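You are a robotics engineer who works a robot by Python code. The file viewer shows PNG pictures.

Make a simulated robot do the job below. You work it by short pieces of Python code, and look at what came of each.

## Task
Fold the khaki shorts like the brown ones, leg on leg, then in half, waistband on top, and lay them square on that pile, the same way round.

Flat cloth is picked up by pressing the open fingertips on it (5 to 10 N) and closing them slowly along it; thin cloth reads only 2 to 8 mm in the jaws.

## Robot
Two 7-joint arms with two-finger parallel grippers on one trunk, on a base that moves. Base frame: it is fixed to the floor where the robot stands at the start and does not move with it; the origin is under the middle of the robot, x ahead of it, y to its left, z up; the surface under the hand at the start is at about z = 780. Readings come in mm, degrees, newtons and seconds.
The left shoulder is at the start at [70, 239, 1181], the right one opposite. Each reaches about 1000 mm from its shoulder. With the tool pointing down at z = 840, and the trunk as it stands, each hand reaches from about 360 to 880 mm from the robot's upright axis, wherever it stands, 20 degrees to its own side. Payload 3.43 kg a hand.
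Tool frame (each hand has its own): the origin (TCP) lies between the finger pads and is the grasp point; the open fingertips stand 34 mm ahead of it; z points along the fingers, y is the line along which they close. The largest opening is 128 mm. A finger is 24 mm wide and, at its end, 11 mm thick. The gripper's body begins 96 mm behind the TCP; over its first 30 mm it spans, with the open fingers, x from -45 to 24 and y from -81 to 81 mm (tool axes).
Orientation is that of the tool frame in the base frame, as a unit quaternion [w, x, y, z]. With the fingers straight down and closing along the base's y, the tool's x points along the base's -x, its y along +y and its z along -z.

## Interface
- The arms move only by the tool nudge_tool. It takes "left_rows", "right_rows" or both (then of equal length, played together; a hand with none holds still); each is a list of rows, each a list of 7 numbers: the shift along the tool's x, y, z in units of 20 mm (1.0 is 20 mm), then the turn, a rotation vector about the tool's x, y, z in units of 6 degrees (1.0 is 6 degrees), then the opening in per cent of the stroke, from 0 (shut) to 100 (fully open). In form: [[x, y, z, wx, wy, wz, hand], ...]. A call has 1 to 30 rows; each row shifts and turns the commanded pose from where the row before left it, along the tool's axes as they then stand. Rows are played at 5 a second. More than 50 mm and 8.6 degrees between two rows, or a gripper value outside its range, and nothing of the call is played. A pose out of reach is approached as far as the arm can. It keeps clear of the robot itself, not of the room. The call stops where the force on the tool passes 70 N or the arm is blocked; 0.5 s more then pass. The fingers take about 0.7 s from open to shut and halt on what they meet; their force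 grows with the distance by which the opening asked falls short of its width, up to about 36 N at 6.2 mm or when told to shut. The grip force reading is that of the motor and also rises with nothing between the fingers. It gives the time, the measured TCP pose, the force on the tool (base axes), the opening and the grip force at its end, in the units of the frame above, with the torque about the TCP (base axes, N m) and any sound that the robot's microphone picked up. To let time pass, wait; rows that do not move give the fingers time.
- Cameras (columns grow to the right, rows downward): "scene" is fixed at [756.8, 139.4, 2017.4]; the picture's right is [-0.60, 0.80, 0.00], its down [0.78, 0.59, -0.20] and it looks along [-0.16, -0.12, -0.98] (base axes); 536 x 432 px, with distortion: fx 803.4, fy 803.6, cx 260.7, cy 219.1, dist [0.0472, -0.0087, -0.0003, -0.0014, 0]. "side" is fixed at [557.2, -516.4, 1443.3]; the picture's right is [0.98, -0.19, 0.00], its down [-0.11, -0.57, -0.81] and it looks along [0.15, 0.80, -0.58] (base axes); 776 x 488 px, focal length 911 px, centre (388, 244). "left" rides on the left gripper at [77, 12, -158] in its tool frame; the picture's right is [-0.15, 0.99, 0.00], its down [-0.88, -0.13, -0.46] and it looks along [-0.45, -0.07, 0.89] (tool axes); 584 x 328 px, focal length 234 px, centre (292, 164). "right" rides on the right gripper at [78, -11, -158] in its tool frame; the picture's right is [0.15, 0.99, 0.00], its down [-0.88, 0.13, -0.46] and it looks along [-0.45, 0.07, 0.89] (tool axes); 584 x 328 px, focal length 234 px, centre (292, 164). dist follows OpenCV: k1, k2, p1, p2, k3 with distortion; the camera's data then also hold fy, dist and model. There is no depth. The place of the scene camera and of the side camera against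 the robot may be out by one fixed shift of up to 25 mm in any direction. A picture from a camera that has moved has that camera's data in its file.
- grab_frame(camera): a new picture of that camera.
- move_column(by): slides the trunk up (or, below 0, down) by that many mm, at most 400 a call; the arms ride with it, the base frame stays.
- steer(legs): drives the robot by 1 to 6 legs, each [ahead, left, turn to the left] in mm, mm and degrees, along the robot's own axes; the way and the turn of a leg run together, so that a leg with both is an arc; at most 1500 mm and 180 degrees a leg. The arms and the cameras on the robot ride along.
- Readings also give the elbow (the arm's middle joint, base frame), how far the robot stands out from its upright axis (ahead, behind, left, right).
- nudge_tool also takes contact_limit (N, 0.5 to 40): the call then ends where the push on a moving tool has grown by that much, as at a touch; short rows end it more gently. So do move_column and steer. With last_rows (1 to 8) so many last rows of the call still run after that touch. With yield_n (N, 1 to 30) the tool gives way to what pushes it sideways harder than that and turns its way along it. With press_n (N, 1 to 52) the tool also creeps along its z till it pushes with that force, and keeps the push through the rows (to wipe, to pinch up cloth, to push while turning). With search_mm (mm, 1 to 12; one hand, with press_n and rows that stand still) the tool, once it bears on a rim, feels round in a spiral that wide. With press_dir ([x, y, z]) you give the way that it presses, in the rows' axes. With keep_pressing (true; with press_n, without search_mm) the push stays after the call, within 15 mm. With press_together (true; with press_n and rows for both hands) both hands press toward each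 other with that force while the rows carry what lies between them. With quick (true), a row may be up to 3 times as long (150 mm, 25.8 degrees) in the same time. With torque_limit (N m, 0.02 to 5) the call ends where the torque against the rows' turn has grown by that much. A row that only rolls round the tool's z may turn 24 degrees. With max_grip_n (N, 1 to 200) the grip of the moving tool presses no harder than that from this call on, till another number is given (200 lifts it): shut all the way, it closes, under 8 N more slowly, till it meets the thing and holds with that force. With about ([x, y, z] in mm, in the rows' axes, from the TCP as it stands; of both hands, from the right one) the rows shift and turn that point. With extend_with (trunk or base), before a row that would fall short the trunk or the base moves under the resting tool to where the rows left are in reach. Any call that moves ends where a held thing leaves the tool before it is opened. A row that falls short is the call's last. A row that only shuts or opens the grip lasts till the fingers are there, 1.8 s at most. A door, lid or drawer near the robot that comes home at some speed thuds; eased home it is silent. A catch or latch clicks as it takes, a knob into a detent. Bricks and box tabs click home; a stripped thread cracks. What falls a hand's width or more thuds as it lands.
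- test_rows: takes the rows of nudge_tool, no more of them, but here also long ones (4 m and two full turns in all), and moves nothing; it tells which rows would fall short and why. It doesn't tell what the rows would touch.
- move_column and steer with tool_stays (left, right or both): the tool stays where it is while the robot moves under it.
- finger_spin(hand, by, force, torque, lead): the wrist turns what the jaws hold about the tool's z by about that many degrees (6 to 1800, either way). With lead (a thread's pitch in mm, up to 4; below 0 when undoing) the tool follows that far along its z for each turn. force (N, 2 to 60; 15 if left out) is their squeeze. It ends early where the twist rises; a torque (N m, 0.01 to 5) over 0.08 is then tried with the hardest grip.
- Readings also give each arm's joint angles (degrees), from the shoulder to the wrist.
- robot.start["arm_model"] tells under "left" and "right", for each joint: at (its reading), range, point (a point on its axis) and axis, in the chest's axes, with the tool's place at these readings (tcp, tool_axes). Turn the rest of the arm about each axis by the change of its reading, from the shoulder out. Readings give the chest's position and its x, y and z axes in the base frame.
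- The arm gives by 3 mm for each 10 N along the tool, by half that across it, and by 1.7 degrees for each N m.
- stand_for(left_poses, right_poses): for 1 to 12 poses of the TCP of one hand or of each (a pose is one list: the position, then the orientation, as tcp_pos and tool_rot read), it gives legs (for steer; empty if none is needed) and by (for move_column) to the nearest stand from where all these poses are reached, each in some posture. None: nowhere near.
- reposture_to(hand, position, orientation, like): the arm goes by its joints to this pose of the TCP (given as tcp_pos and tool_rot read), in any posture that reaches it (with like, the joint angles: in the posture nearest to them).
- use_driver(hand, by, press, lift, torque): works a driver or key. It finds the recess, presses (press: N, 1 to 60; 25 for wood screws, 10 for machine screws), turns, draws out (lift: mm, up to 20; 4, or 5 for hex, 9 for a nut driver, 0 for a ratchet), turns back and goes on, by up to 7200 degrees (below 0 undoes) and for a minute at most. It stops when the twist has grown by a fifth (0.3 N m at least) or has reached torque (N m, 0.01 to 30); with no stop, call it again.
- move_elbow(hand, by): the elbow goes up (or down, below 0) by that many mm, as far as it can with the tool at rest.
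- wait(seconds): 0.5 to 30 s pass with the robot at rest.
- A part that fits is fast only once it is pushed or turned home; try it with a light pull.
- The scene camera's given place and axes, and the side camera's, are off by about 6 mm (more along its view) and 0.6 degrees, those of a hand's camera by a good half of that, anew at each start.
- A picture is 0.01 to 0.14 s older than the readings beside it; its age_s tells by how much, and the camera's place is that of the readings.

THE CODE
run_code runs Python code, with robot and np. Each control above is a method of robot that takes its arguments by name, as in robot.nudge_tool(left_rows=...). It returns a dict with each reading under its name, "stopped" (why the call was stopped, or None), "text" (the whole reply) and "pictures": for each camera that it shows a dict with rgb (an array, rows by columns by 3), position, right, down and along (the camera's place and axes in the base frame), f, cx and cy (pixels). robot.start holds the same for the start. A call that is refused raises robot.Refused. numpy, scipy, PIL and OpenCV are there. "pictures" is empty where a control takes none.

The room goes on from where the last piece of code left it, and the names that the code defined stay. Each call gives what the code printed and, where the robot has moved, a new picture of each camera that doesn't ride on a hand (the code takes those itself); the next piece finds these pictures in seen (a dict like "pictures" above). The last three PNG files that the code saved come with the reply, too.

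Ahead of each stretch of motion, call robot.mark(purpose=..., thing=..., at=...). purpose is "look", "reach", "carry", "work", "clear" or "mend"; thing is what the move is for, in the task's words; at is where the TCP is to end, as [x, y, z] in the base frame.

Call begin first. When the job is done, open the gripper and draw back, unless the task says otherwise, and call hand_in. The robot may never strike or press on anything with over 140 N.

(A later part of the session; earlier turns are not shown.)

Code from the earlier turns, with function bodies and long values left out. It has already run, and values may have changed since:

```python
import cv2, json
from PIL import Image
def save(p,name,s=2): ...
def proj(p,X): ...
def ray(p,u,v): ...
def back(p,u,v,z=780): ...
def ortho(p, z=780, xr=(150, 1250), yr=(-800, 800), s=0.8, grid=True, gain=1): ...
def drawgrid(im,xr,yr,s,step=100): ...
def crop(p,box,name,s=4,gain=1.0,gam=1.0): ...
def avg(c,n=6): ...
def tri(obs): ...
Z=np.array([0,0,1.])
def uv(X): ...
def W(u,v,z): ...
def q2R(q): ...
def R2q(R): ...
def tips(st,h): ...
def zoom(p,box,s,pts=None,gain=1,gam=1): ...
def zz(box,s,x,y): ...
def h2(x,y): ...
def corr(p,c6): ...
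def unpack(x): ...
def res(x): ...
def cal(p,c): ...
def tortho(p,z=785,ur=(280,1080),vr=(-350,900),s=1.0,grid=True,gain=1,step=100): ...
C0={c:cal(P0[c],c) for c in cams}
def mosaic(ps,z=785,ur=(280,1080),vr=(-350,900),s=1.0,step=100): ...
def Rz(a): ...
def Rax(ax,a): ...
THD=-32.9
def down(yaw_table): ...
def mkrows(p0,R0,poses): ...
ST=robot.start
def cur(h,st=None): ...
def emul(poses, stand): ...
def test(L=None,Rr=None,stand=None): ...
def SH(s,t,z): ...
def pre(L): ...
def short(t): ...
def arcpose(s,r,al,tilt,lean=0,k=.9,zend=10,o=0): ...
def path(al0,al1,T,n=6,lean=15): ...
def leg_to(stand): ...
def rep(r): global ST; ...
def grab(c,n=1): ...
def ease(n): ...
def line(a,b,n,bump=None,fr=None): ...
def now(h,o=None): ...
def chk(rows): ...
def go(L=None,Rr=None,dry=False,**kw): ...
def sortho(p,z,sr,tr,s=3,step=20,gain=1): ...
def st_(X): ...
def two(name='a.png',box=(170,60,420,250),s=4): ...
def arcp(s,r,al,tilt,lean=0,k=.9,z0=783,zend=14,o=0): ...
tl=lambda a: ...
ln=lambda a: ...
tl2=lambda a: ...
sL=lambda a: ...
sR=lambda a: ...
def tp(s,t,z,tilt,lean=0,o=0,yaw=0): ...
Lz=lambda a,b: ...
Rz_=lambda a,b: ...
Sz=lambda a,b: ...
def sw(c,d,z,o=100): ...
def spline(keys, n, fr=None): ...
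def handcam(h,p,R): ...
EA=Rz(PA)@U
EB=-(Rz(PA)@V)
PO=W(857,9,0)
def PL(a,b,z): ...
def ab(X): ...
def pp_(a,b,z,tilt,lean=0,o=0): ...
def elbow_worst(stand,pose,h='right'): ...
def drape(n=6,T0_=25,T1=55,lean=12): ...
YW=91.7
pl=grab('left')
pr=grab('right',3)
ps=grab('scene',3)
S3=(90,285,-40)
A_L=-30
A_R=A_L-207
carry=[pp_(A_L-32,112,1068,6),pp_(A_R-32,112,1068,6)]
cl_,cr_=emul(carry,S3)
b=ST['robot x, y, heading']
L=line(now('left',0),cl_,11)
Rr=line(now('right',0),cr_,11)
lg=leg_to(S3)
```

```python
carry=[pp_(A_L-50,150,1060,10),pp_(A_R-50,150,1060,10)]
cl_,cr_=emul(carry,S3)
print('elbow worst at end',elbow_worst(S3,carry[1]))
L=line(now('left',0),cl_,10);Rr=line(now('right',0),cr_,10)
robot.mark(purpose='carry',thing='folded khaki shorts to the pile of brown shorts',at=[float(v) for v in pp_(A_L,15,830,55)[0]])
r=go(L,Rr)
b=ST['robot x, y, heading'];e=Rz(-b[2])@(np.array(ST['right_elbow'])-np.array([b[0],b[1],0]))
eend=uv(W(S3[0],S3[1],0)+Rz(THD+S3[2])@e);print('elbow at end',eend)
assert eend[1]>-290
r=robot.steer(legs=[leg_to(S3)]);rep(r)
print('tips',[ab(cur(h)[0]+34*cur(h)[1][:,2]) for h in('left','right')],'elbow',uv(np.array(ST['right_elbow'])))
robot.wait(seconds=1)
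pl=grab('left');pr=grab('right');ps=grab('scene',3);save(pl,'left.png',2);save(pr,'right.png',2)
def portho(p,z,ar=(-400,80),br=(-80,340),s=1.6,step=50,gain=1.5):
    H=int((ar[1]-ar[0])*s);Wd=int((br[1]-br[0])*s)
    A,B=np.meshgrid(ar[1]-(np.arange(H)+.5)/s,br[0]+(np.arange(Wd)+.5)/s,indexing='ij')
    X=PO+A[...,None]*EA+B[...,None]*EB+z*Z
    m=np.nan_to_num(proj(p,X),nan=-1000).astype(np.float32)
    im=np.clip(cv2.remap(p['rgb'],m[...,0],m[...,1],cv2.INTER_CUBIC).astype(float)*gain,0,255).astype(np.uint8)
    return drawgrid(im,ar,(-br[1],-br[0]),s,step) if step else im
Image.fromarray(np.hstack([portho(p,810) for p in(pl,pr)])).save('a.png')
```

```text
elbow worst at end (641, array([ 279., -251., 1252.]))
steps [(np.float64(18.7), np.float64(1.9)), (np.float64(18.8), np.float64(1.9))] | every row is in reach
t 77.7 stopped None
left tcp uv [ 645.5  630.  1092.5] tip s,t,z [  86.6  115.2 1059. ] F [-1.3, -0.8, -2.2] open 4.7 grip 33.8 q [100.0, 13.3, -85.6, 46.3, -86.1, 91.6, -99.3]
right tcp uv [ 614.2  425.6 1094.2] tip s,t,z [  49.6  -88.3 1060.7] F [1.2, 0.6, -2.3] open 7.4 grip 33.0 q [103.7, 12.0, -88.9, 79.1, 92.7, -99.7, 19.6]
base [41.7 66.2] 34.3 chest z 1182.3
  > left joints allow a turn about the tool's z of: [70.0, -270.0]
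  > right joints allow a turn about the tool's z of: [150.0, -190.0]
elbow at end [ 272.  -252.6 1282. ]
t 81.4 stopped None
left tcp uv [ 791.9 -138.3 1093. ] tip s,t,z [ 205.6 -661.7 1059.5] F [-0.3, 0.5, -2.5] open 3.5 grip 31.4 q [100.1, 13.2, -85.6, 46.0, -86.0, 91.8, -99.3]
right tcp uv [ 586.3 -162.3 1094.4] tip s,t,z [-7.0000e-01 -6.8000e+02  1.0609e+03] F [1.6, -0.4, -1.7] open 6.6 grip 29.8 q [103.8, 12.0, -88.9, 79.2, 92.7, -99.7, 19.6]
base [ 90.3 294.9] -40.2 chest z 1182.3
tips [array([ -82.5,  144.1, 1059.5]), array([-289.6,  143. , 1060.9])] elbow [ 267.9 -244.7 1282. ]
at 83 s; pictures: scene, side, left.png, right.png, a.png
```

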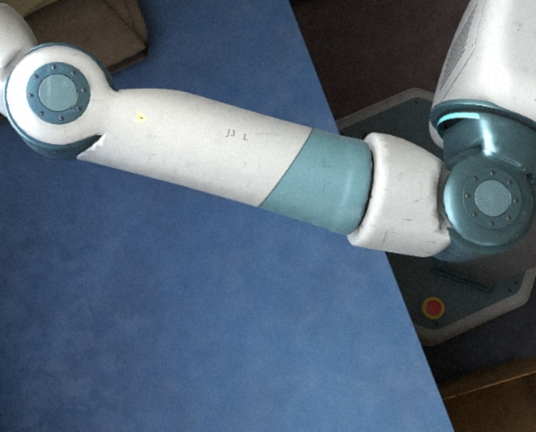

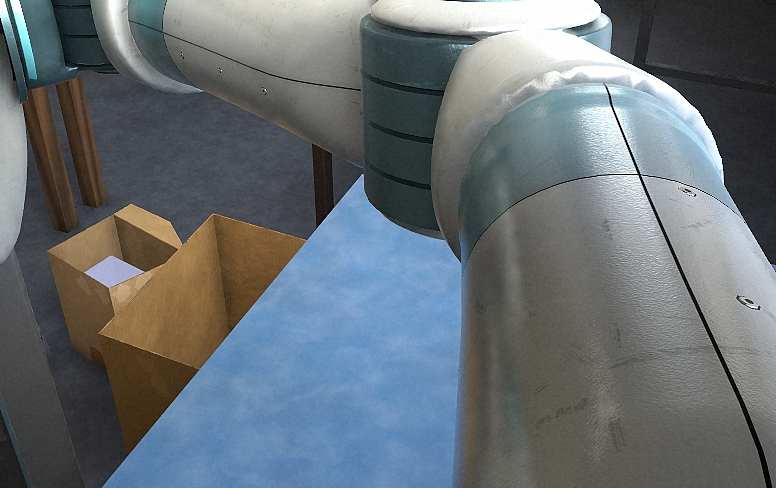

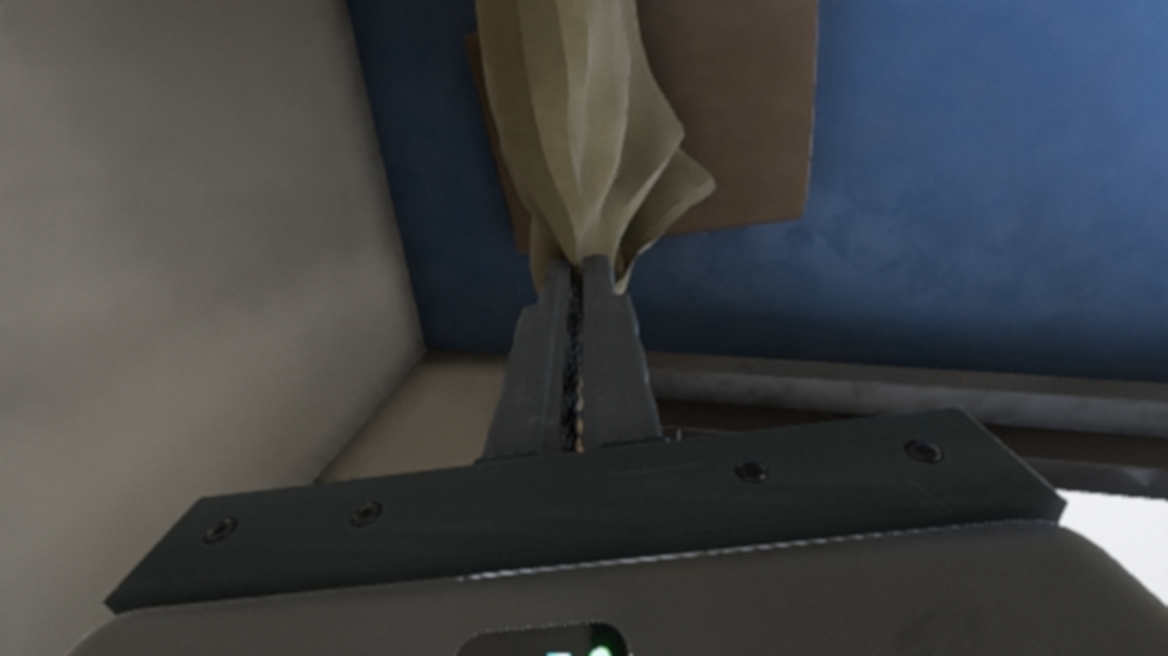

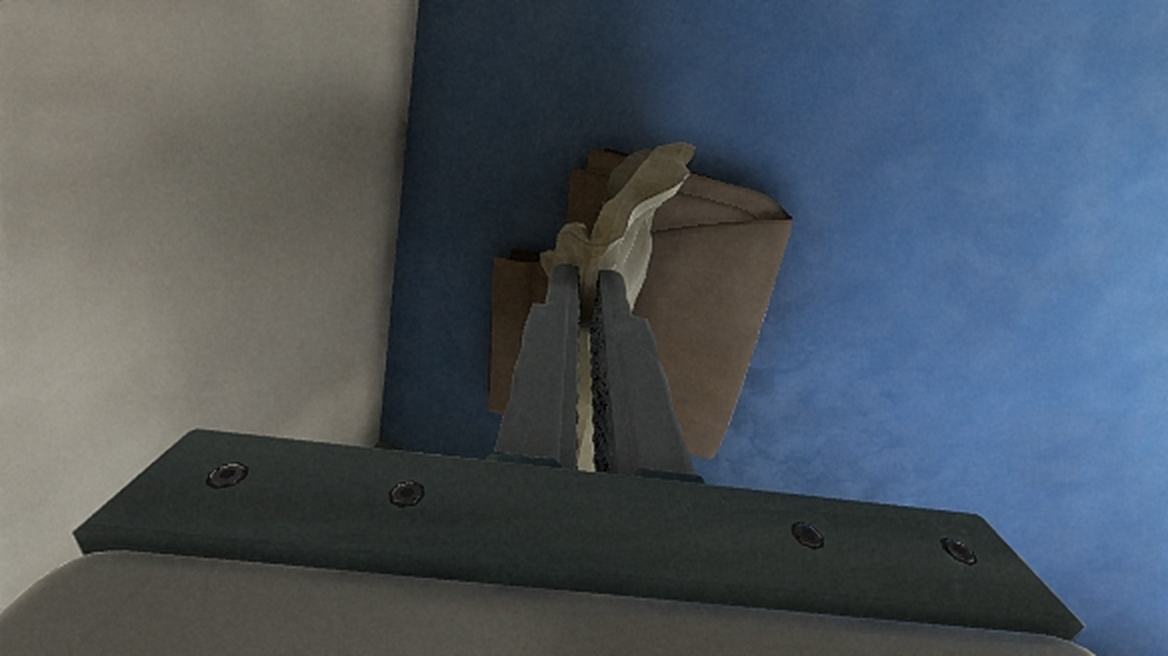

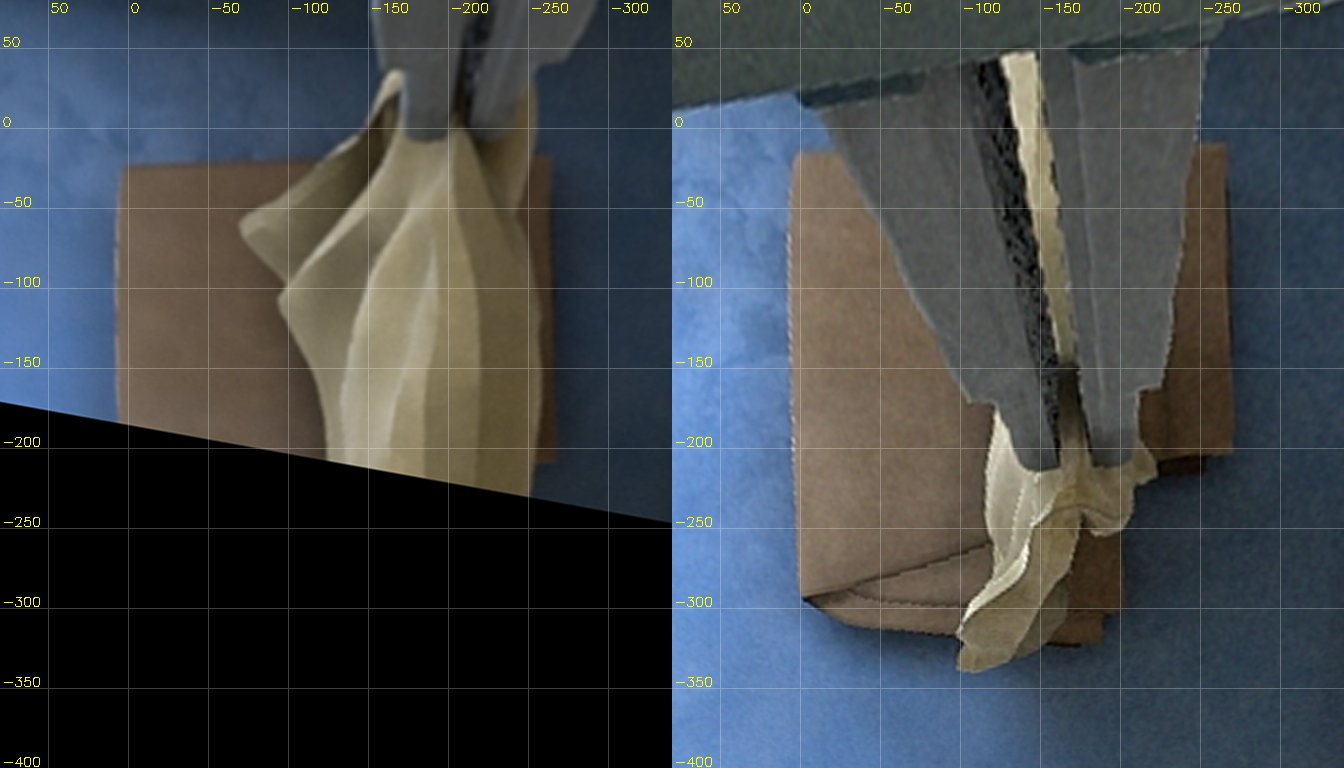

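```python
pl2=grab('left');pr2=grab('right')
Image.fromarray(np.hstack([zoom(pl,(220,0,380,230),4,gain=1.8),zoom(pl2,(220,0,380,230),4,gain=1.8)])).save('a.png')
Image.fromarray(np.hstack([zoom(pr,(230,50,410,240),4,gain=1.8),zoom(pr2,(230,50,410,240),4,gain=1.8)])).save('b.png')
print('pile far fold corner',ab(tri([(pl,*h2(803,217)),(pr,*h2(711,459))])[0]),'far waist',ab(tri([(pl,*h2(516,252)),(pr,*h2(488,412))])[0]),'near waist',ab(tri([(pl,*h2(465,37)),(pr,*h2(494,258))])[0]))
print('wall',[uv(back(pr,*h2(a,b),780)) for a,b in [(419,0),(378,445)]],[uv(back(pl,*h2(a,b),780)) for a,b in [(348,0),(427,350)]])
```

```text
pile far fold corner [-30.3   2.2 828.5] far waist [-27.2 258.3 833. ] near waist [-206.8  265.3  819.1]
wall [array([ 487.6, -403.8,  780. ]), array([1027.7, -407.3,  780. ])] [array([ 648. , -397.5,  780. ]), array([1012.9, -400.4,  780. ])]
at 83 s; pictures: a.png, b.png
```

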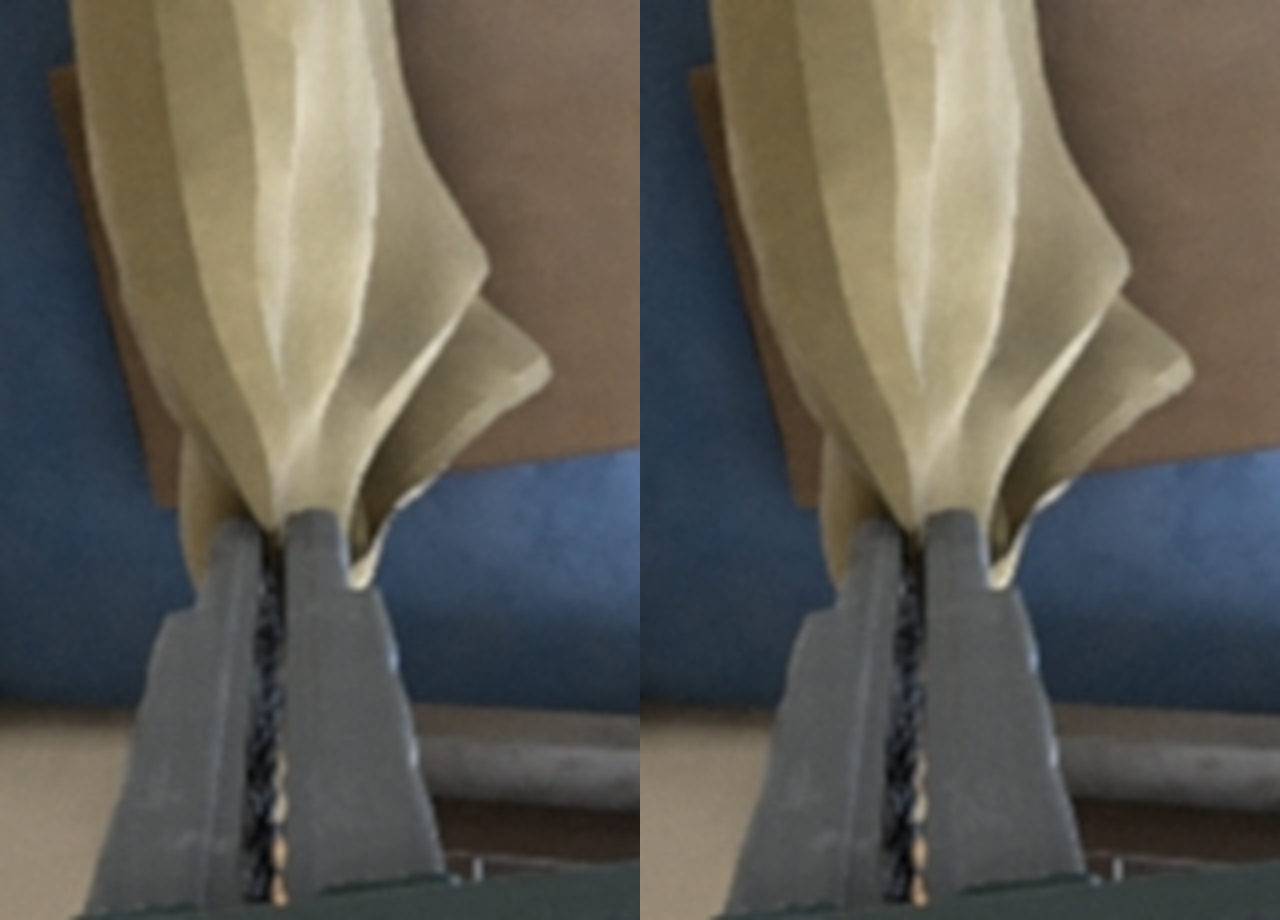

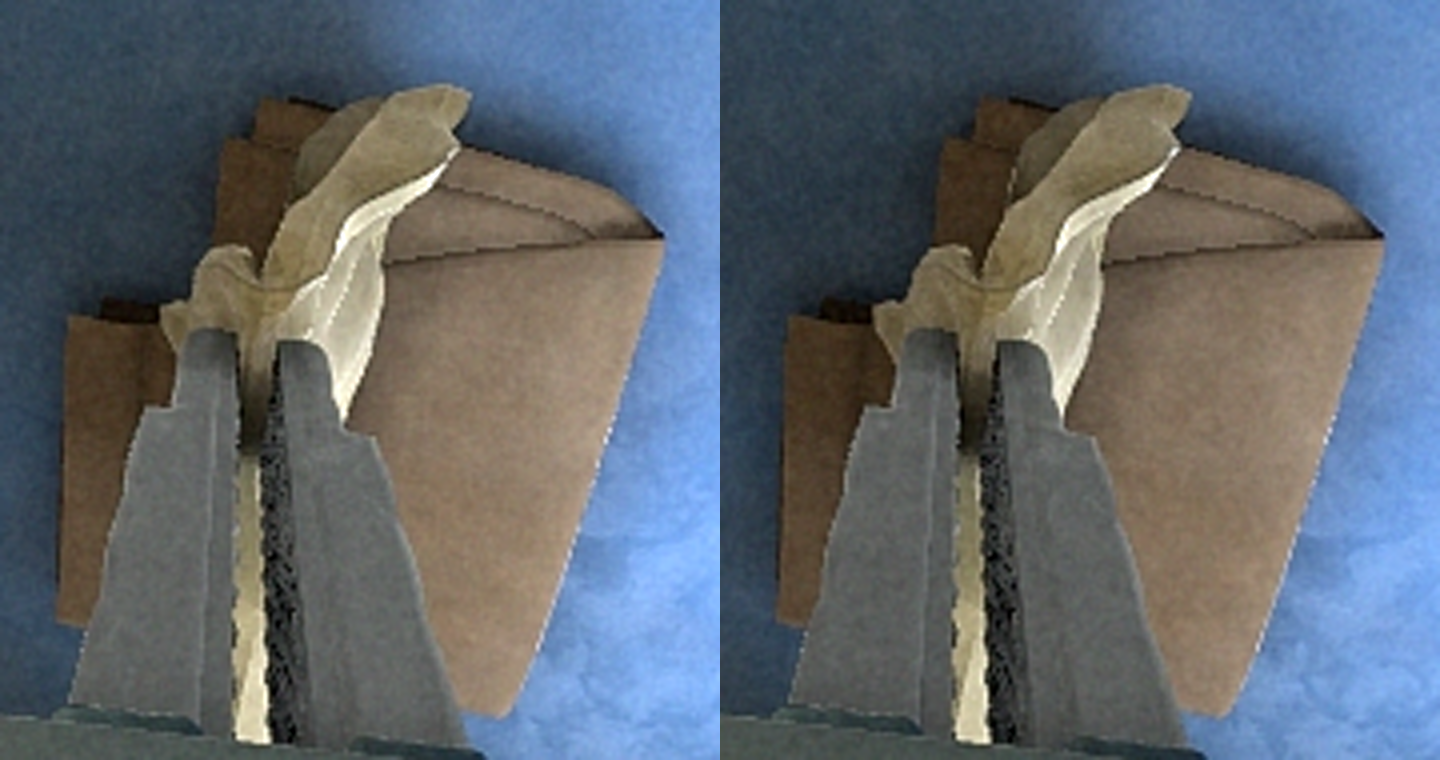

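```python
from scipy.interpolate import PchipInterpolator as PI
# row index -> a offset, spacing, b, z, tilt
K=np.array([[0,-82.5,207,144,1060,10],[2,-77,203,160,1074,16],[5,-62,200,222,1086,34],[8,-53,200,274,1070,45],[10,-52,200,280,1046,46],[12,-52,200,260,1029,46],[14,-52,200,215,1014,47],[16,-52,200,168,986,48],[18,-52,200,122,948,49],[20,-52,201,85,908,50],[22,-52,202,60,880,51],[24,-52,203,50,870,52]],float)
f=PI(K[:,0],K[:,1:]);tr_=f(np.arange(1,25))
L=[pp_(a,b-8*min(i/12,1),z,t) for i,(a,sp,b,z,t) in enumerate(tr_)];Rr=[pp_(a-sp,b+4*min(i/12,1),z,t) for i,(a,sp,b,z,t) in enumerate(tr_)]
stn=(90.3,294.9,-40.2)
print('elbow worst',min(elbow_worst(stn,q)[1][1] for q in Rr))
r=go(L,Rr)
def tipab(): print('tips',[ab(cur(h)[0]+34*cur(h)[1][:,2]) for h in('left','right')],'elbow',uv(np.array(ST['right_elbow'])))
tipab()
pl=grab('left');pr=grab('right');ps=grab('scene');save(zoom(pl,(0,0,584,328),1,gain=1.4),'left.png',2);save(zoom(pr,(0,0,584,328),1,gain=1.4),'right.png',2)
Image.fromarray(np.hstack([portho(p,835) for p in(pl,pr)])).save('a.png')
```

```text
elbow worst -238.0
steps [(np.float64(30.2), np.float64(6.8)), (np.float64(30.2), np.float64(6.8))] | every row is in reach
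t 89.4 stopped None
left tcp uv [807.2 -11.9 890.4] tip s,t,z [ 226.5 -556.6  869.4] F [-0.6, 1.2, -2.8] open 3.5 grip 30.7 q [67.5, 52.4, -79.1, 95.9, -105.1, 32.5, -89.0]
right tcp uv [607.9 -48.1 890.1] tip s,t,z [  26.3 -587.2  869.2] F [-0.1, -2.3, -1.7] open 6.2 grip 28.1 q [92.3, -14.2, -116.4, 84.4, 62.9, -105.1, 52.8]
base [ 90.3 294.7] -40.2 chest z 1182.4
  > left joints allow a turn about the tool's z of: [160.0, -320.0]
  > right joints allow a turn about the tool's z of: [120.0, -230.0]
tips [array([-51.9,  41.4, 869.4]), array([-254.1,   53.1,  869.2])] elbow [ 387.3  -96.  1182. ]
at 89 s; pictures: scene, side, left.png, right.png, a.png
```

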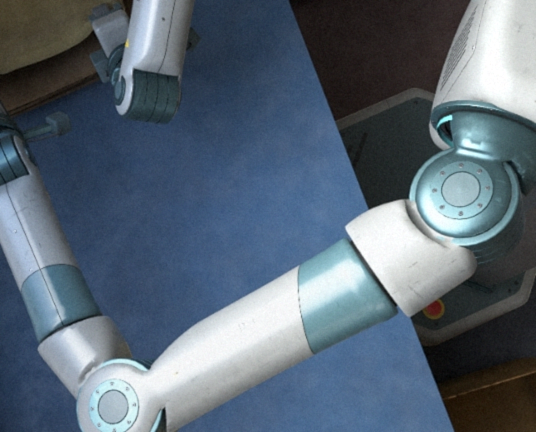

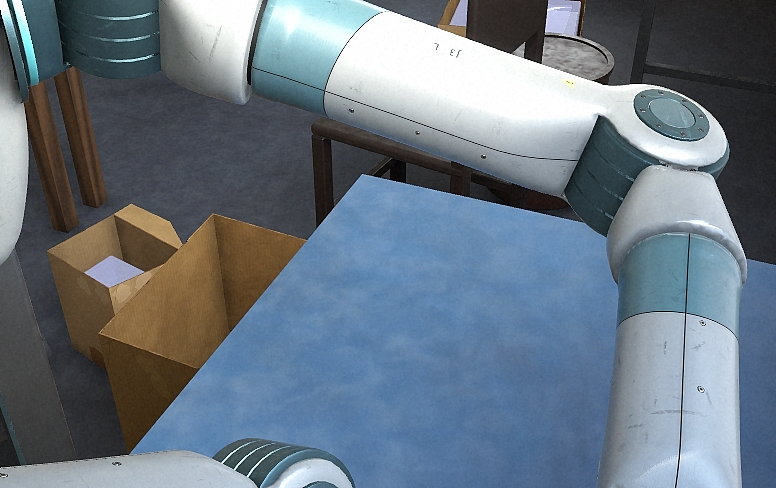

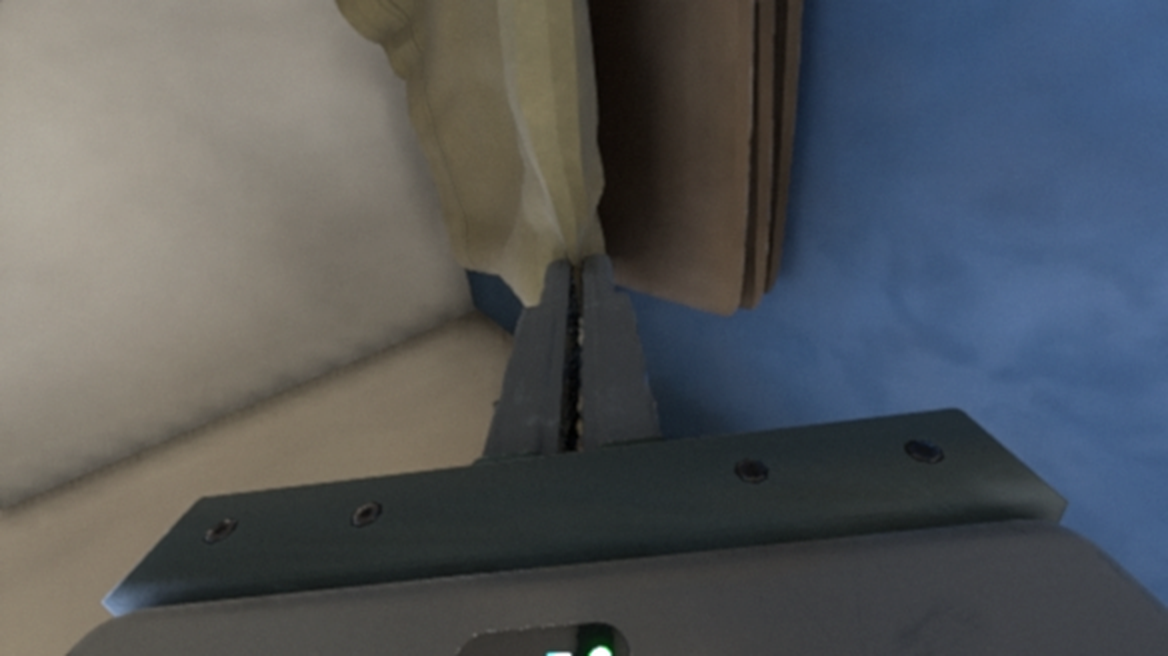

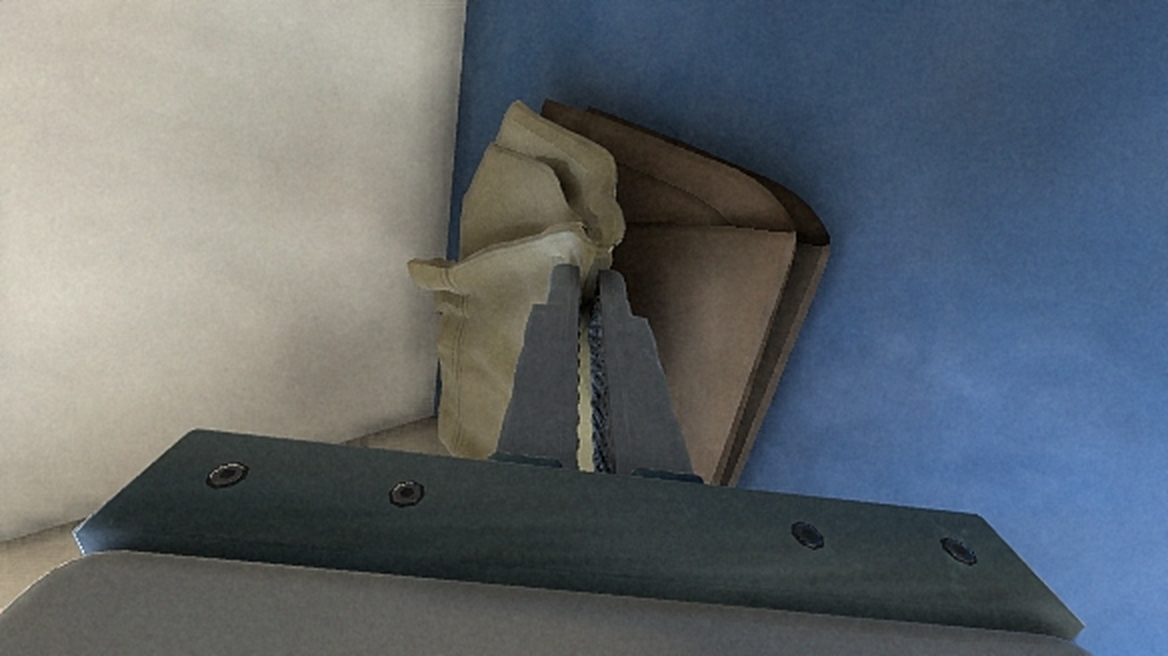

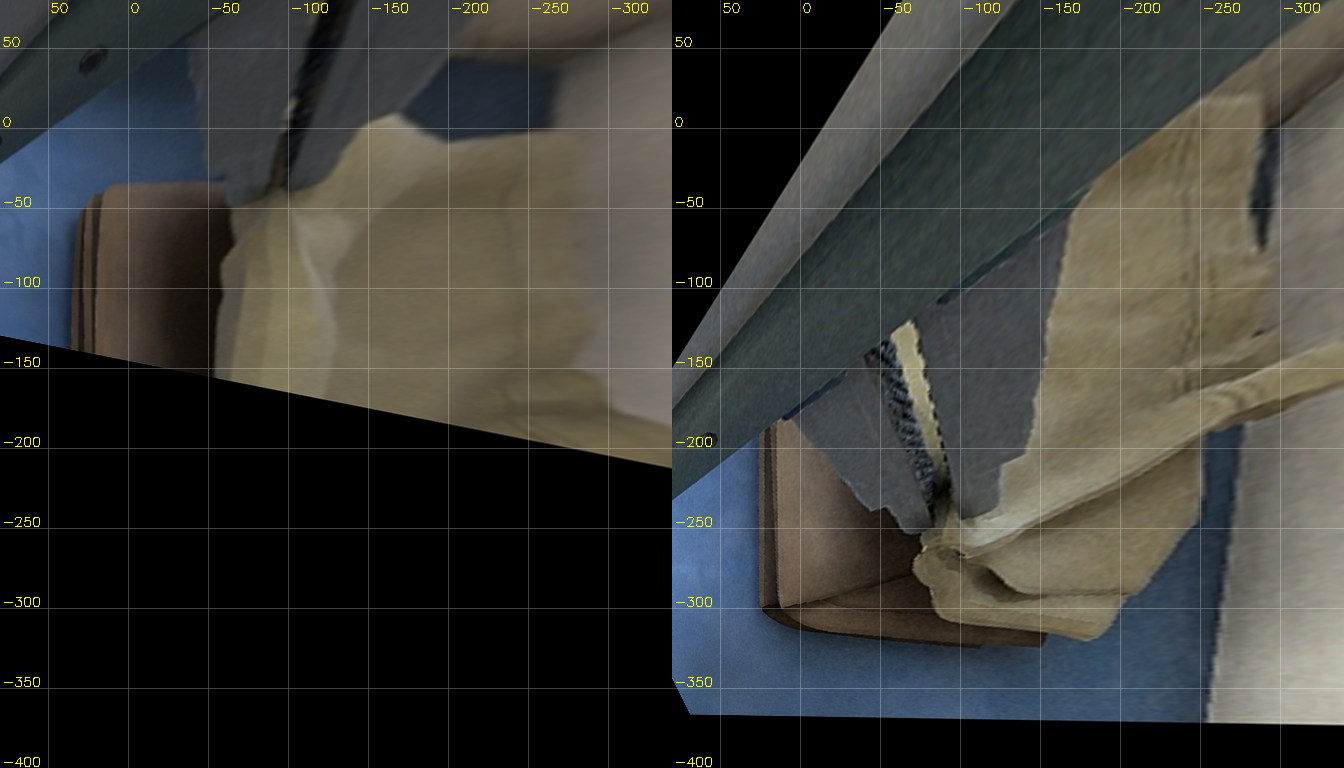

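```python
for n,o in dict(waist_far=[(pl,*h2(467,268)),(pr,*h2(440,445))],waist_wrinkle=[(pl,*h2(405,78)),(pr,*h2(438,318))]).items():
    X,e=tri(o);print(n,ab(X),e)
print('pile far fold',ab(back(pl,*h2(735,315),826)),'near fold',ab(back(pr,*h2(795,232),812)),ab(back(pr,*h2(830,243),791)))
print('hem corners',ab(back(pr,*h2(517,100),812)),ab(back(pr,*h2(495,142),816)),'pile hem',ab(back(pr,*h2(546,99),802)))
Image.fromarray(zoom(pr,(190,30,430,250),5,gain=1.7)).save('a.png')
Image.fromarray(np.hstack([zoom(C0['scene'],(0,0,180,140),4,gain=2),zoom(ps,(0,0,180,140),4,gain=2.5)])).save('b.png')
```

```text
waist_far [ -8.8 243.4 846.7] [5. 5.]
waist_wrinkle [-148.9  240.8  852.2] [4.4 4.4]
pile far fold [-31.4  -6.9 826. ] near fold [-295.5   -0.   812. ] [-291.7   -5.9  791. ]
hem corners [-318.9  220.   812. ] [-288.2  239.6  816. ] pile hem [-322.9  199.9  802. ]
at 89 s; pictures: a.png, b.png
```

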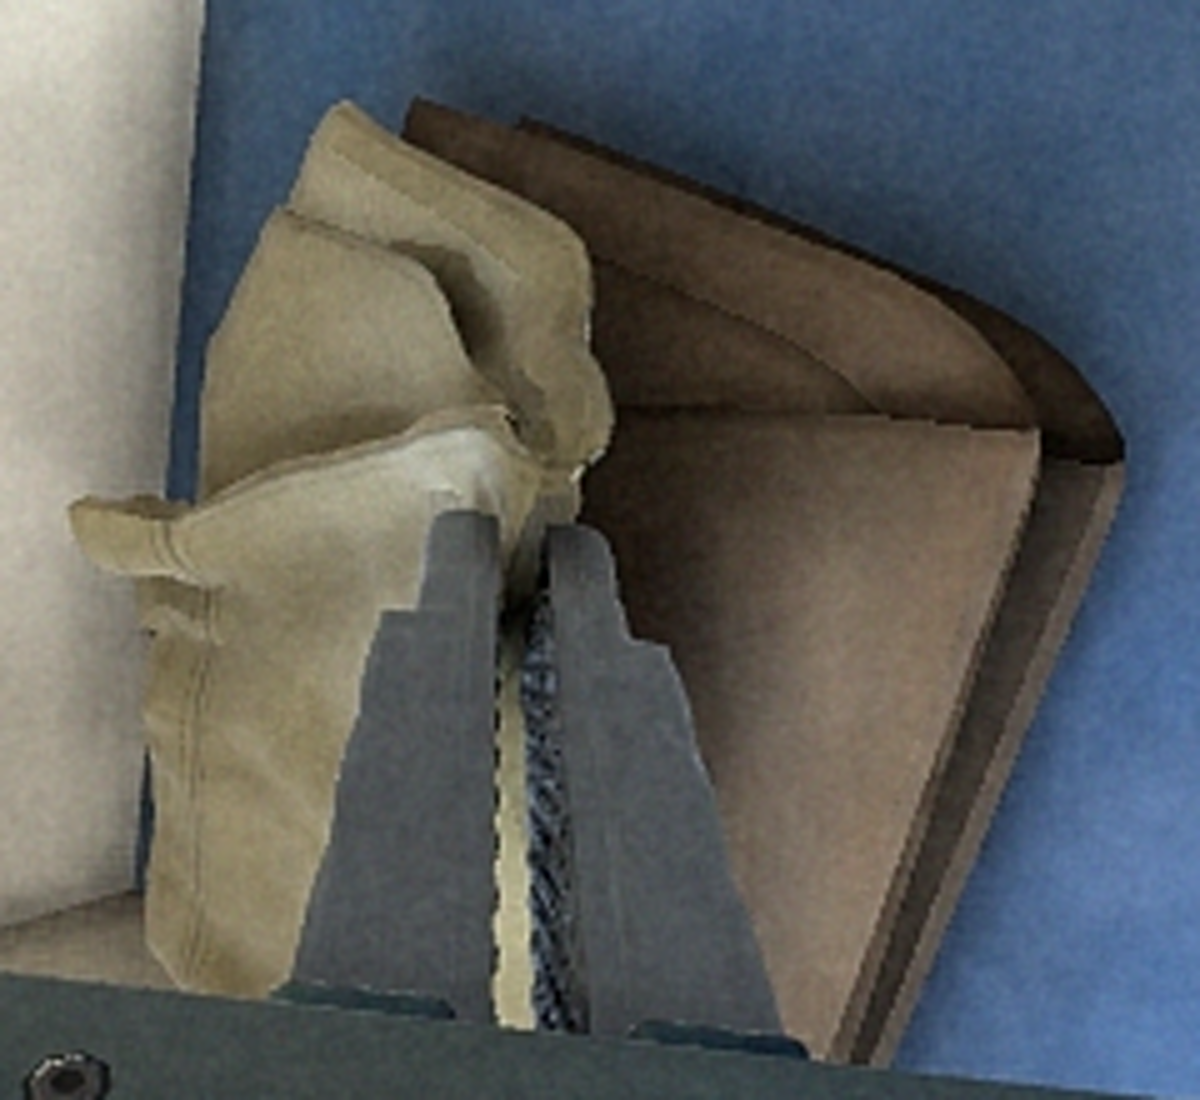

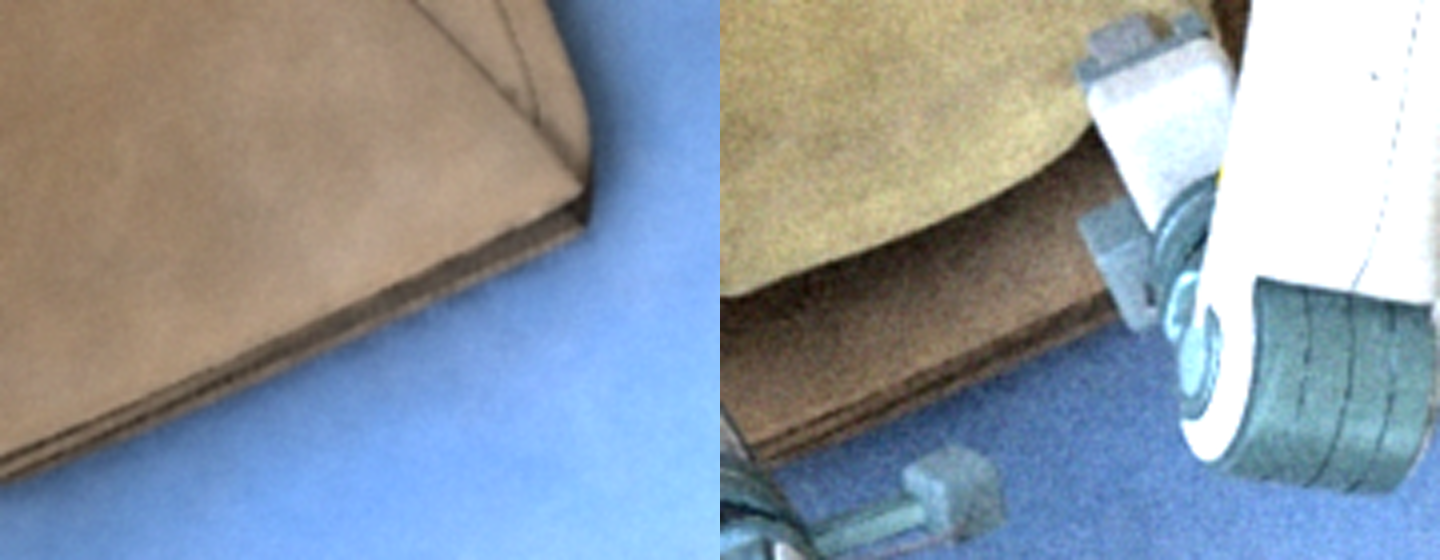

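```python
L=line(now('left',0),pp_(-57,10,848,54),7);Rr=line(now('right',0),pp_(-261,20,840,54),7)
r=go(L,Rr);tipab()
pl=grab('left',3);pr=grab('right',3);ps=grab('scene',3);save(zoom(pl,(0,0,584,328),1,gain=1.4),'left.png',2);save(zoom(pr,(0,0,584,328),1,gain=1.4),'right.png',2)
Image.fromarray(np.hstack([portho(p,838) for p in(ps,pl,pr)])).save('a.png')
```

```text
steps [(np.float64(7.3), np.float64(0.4)), (np.float64(8.5), np.float64(0.4))] | every row is in reach
t 91.3 stopped None
left tcp uv [798.   19.3 868.2] tip s,t,z [ 218.2 -526.1  848.3] F [-0.2, 1.2, -2.2] open 3.5 grip 31.2 q [63.1, 56.3, -78.8, 99.2, -106.6, 26.8, -89.7]
right tcp uv [597.  -16.5 860.5] tip s,t,z [  16.2 -555.9  840.4] F [0.3, -3.4, -1.8] open 6.2 grip 28.6 q [88.6, -17.8, -118.2, 83.2, 61.9, -107.4, 56.6]
base [ 90.3 294.7] -40.2 chest z 1182.4
  > left joints allow a turn about the tool's z of: [150.0, -320.0]
  > right joints allow a turn about the tool's z of: [120.0, -230.0]
tips [array([-57.3,  10.2, 848.3]), array([-261.2,   21. ,  840.4])] elbow [ 396.2  -71.2 1155. ]
at 91 s; pictures: scene, side, left.png, right.png
```

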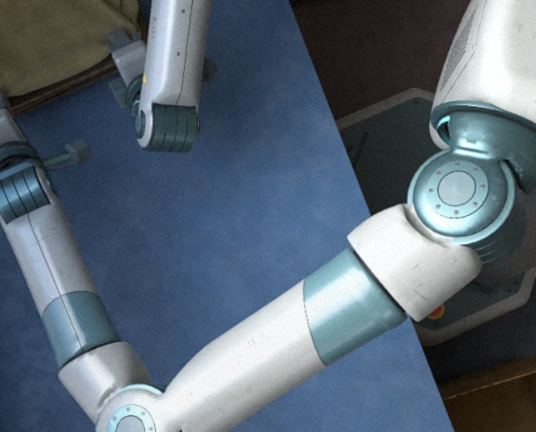

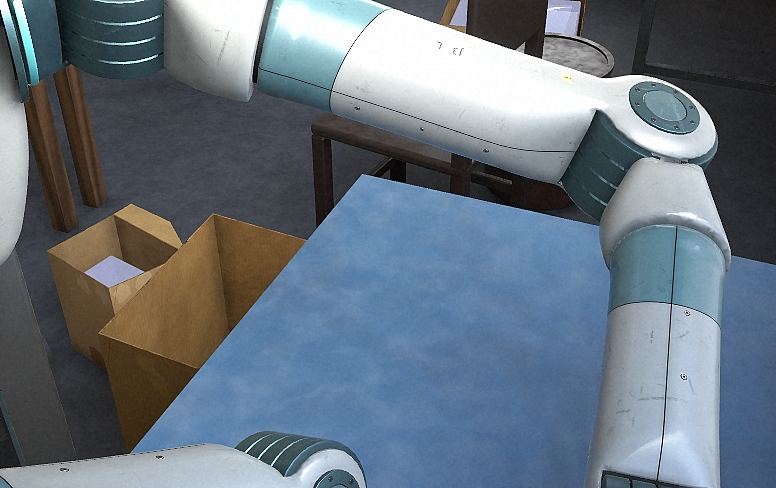

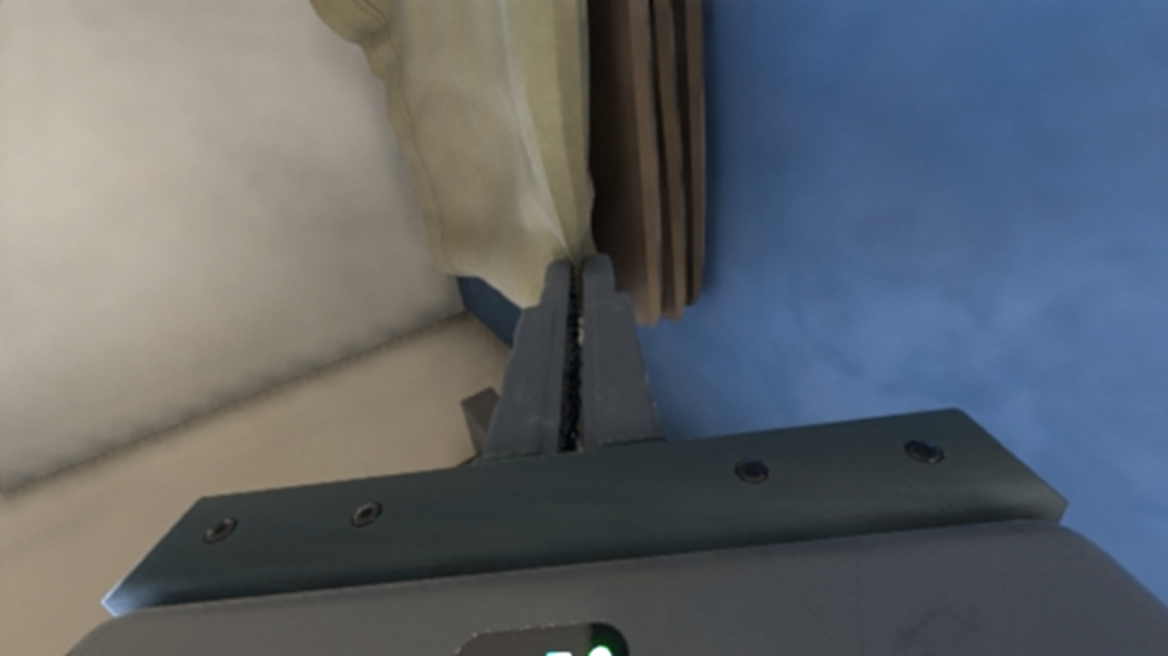

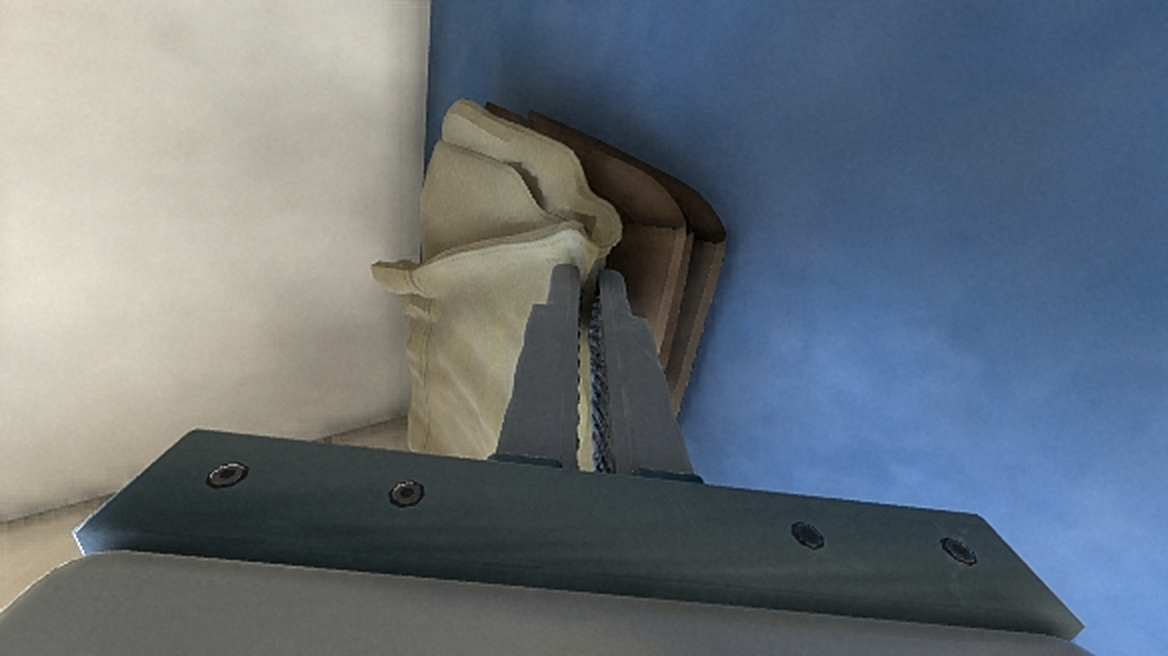

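```python
Image.fromarray(np.hstack([portho(C0['scene'],818,gain=2),portho(ps,838,gain=2)])).save('p1.png')
prof=[(0,2,54,22),(0,4,54,22),(0,4,54,22),(8,8,52,22),(20,15,48,24),(34,26,43,28),(46,42,37,36),(54,64,30,46),(56,90,23,58),(52,118,16,70),(44,146,10,82),(34,170,5,92),(26,186,2,98),(22,192,0,100)]
L=[pp_(-57,10-d,848+h,t,0,o) for d,h,t,o in prof];Rr=[pp_(-261,21-d,840+h,t,0,o) for d,h,t,o in prof]
go(L,Rr,dry=True)
print(min(elbow_worst(stn,q)[1][1] for q in Rr))
```

```text
steps [(np.float64(31.0), np.float64(7.0)), (np.float64(31.0), np.float64(7.0))] | every row is in reach
-201.0
at 91 s; pictures: scene, side, p1.png
```

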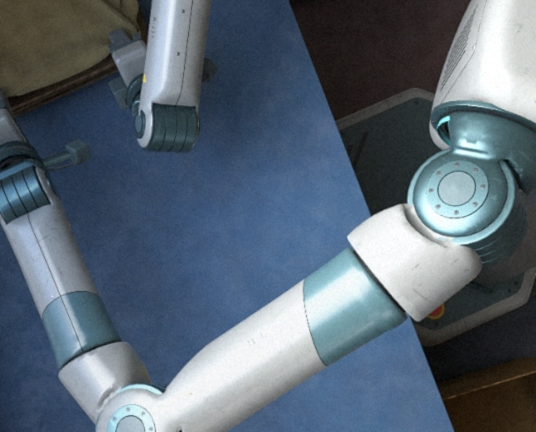

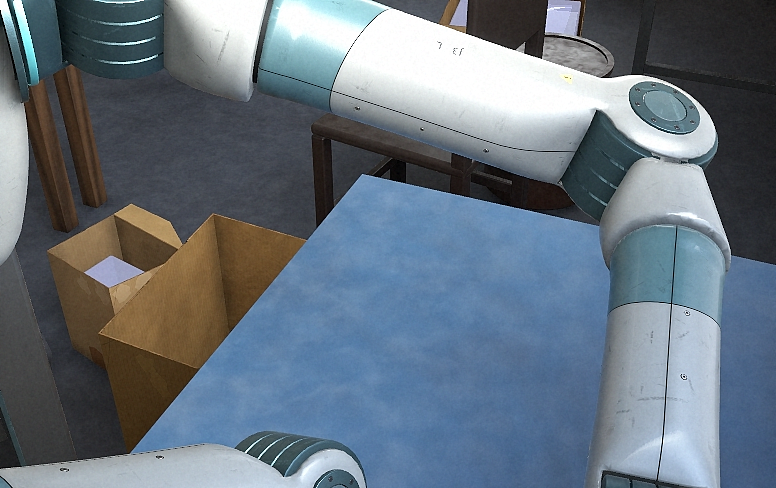

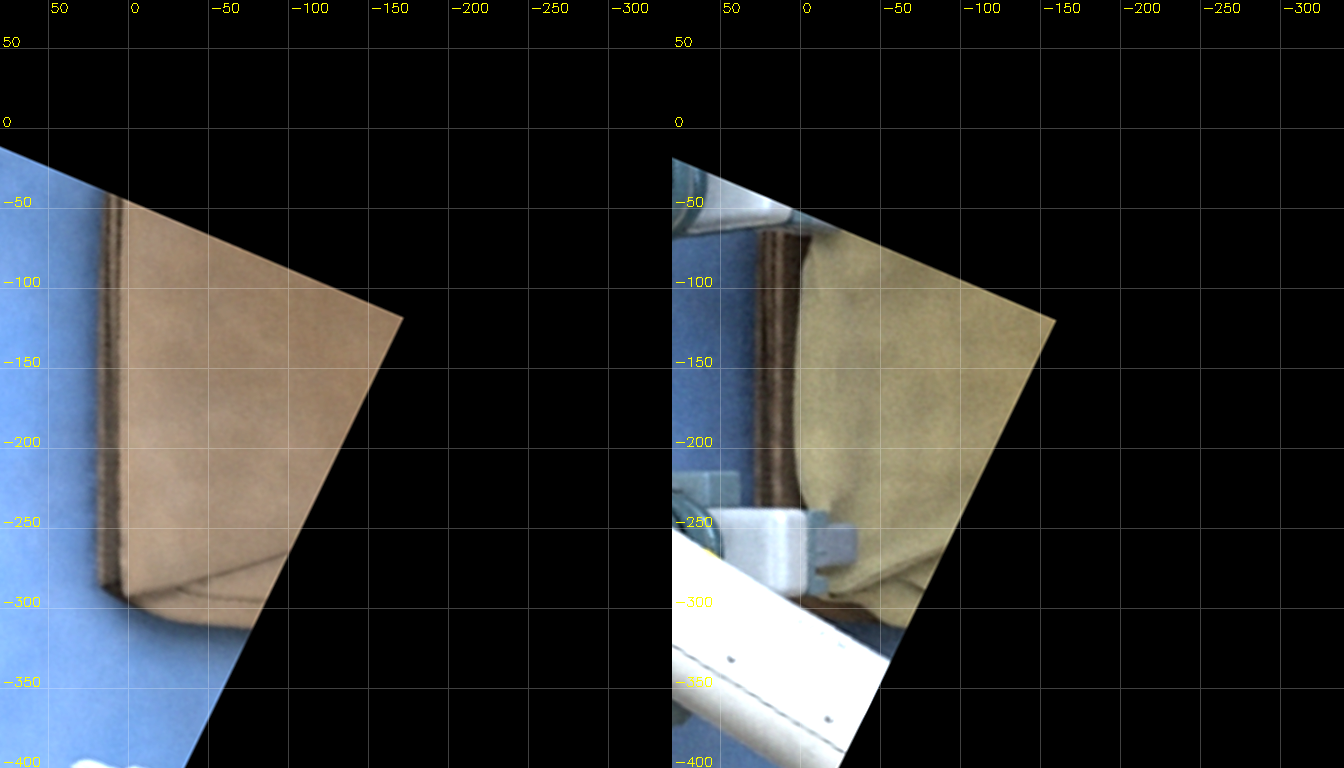

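```python
robot.mark(purpose='clear',thing='folded khaki shorts on the pile',at=[float(v) for v in L[-1][0]])
r=go(L,Rr);tipab()
pl=grab('left',4);pr=grab('right',4);ps=grab('scene',4);save(zoom(pl,(0,0,584,328),1,gain=1.4),'left.png',2);save(zoom(pr,(0,0,584,328),1,gain=1.4),'right.png',2)
Image.fromarray(np.hstack([portho(p,838,s=1.3) for p in(ps,pl,pr)])).save('p2.png')
```

```text
steps [(np.float64(31.0), np.float64(7.0)), (np.float64(31.0), np.float64(7.0))] | every row is in reach
t 95.0 stopped None
left tcp uv [ 798.3   13.5 1074.9] tip s,t,z [ 215.8 -504.3 1040.9] F [-0.4, 0.2, -1.3] open 100.6 grip 0.2 q [99.6, 31.4, -86.4, 71.8, -85.0, 100.8, -91.9]
right tcp uv [ 597.2  -20.6 1066.4] tip s,t,z [  13.7 -532.8 1032.4] F [-0.3, -0.3, 0.3] open 98.3 grip 0.2 q [97.6, 3.4, -81.6, 82.2, 96.2, -99.9, 32.4]
base [ 90.2 294.8] -40.2 chest z 1181.9
  > left joints allow a turn about the tool's z of: [80.0, -260.0]
  > right joints allow a turn about the tool's z of: [140.0, -200.0]
tips [array([ -57.7,  -11.8, 1040.9]), array([-261.5,   -2.2, 1032.4])] elbow [ 318.7 -203.6 1242. ]
at 95 s; pictures: scene, side, left.png, right.png, p2.png
```

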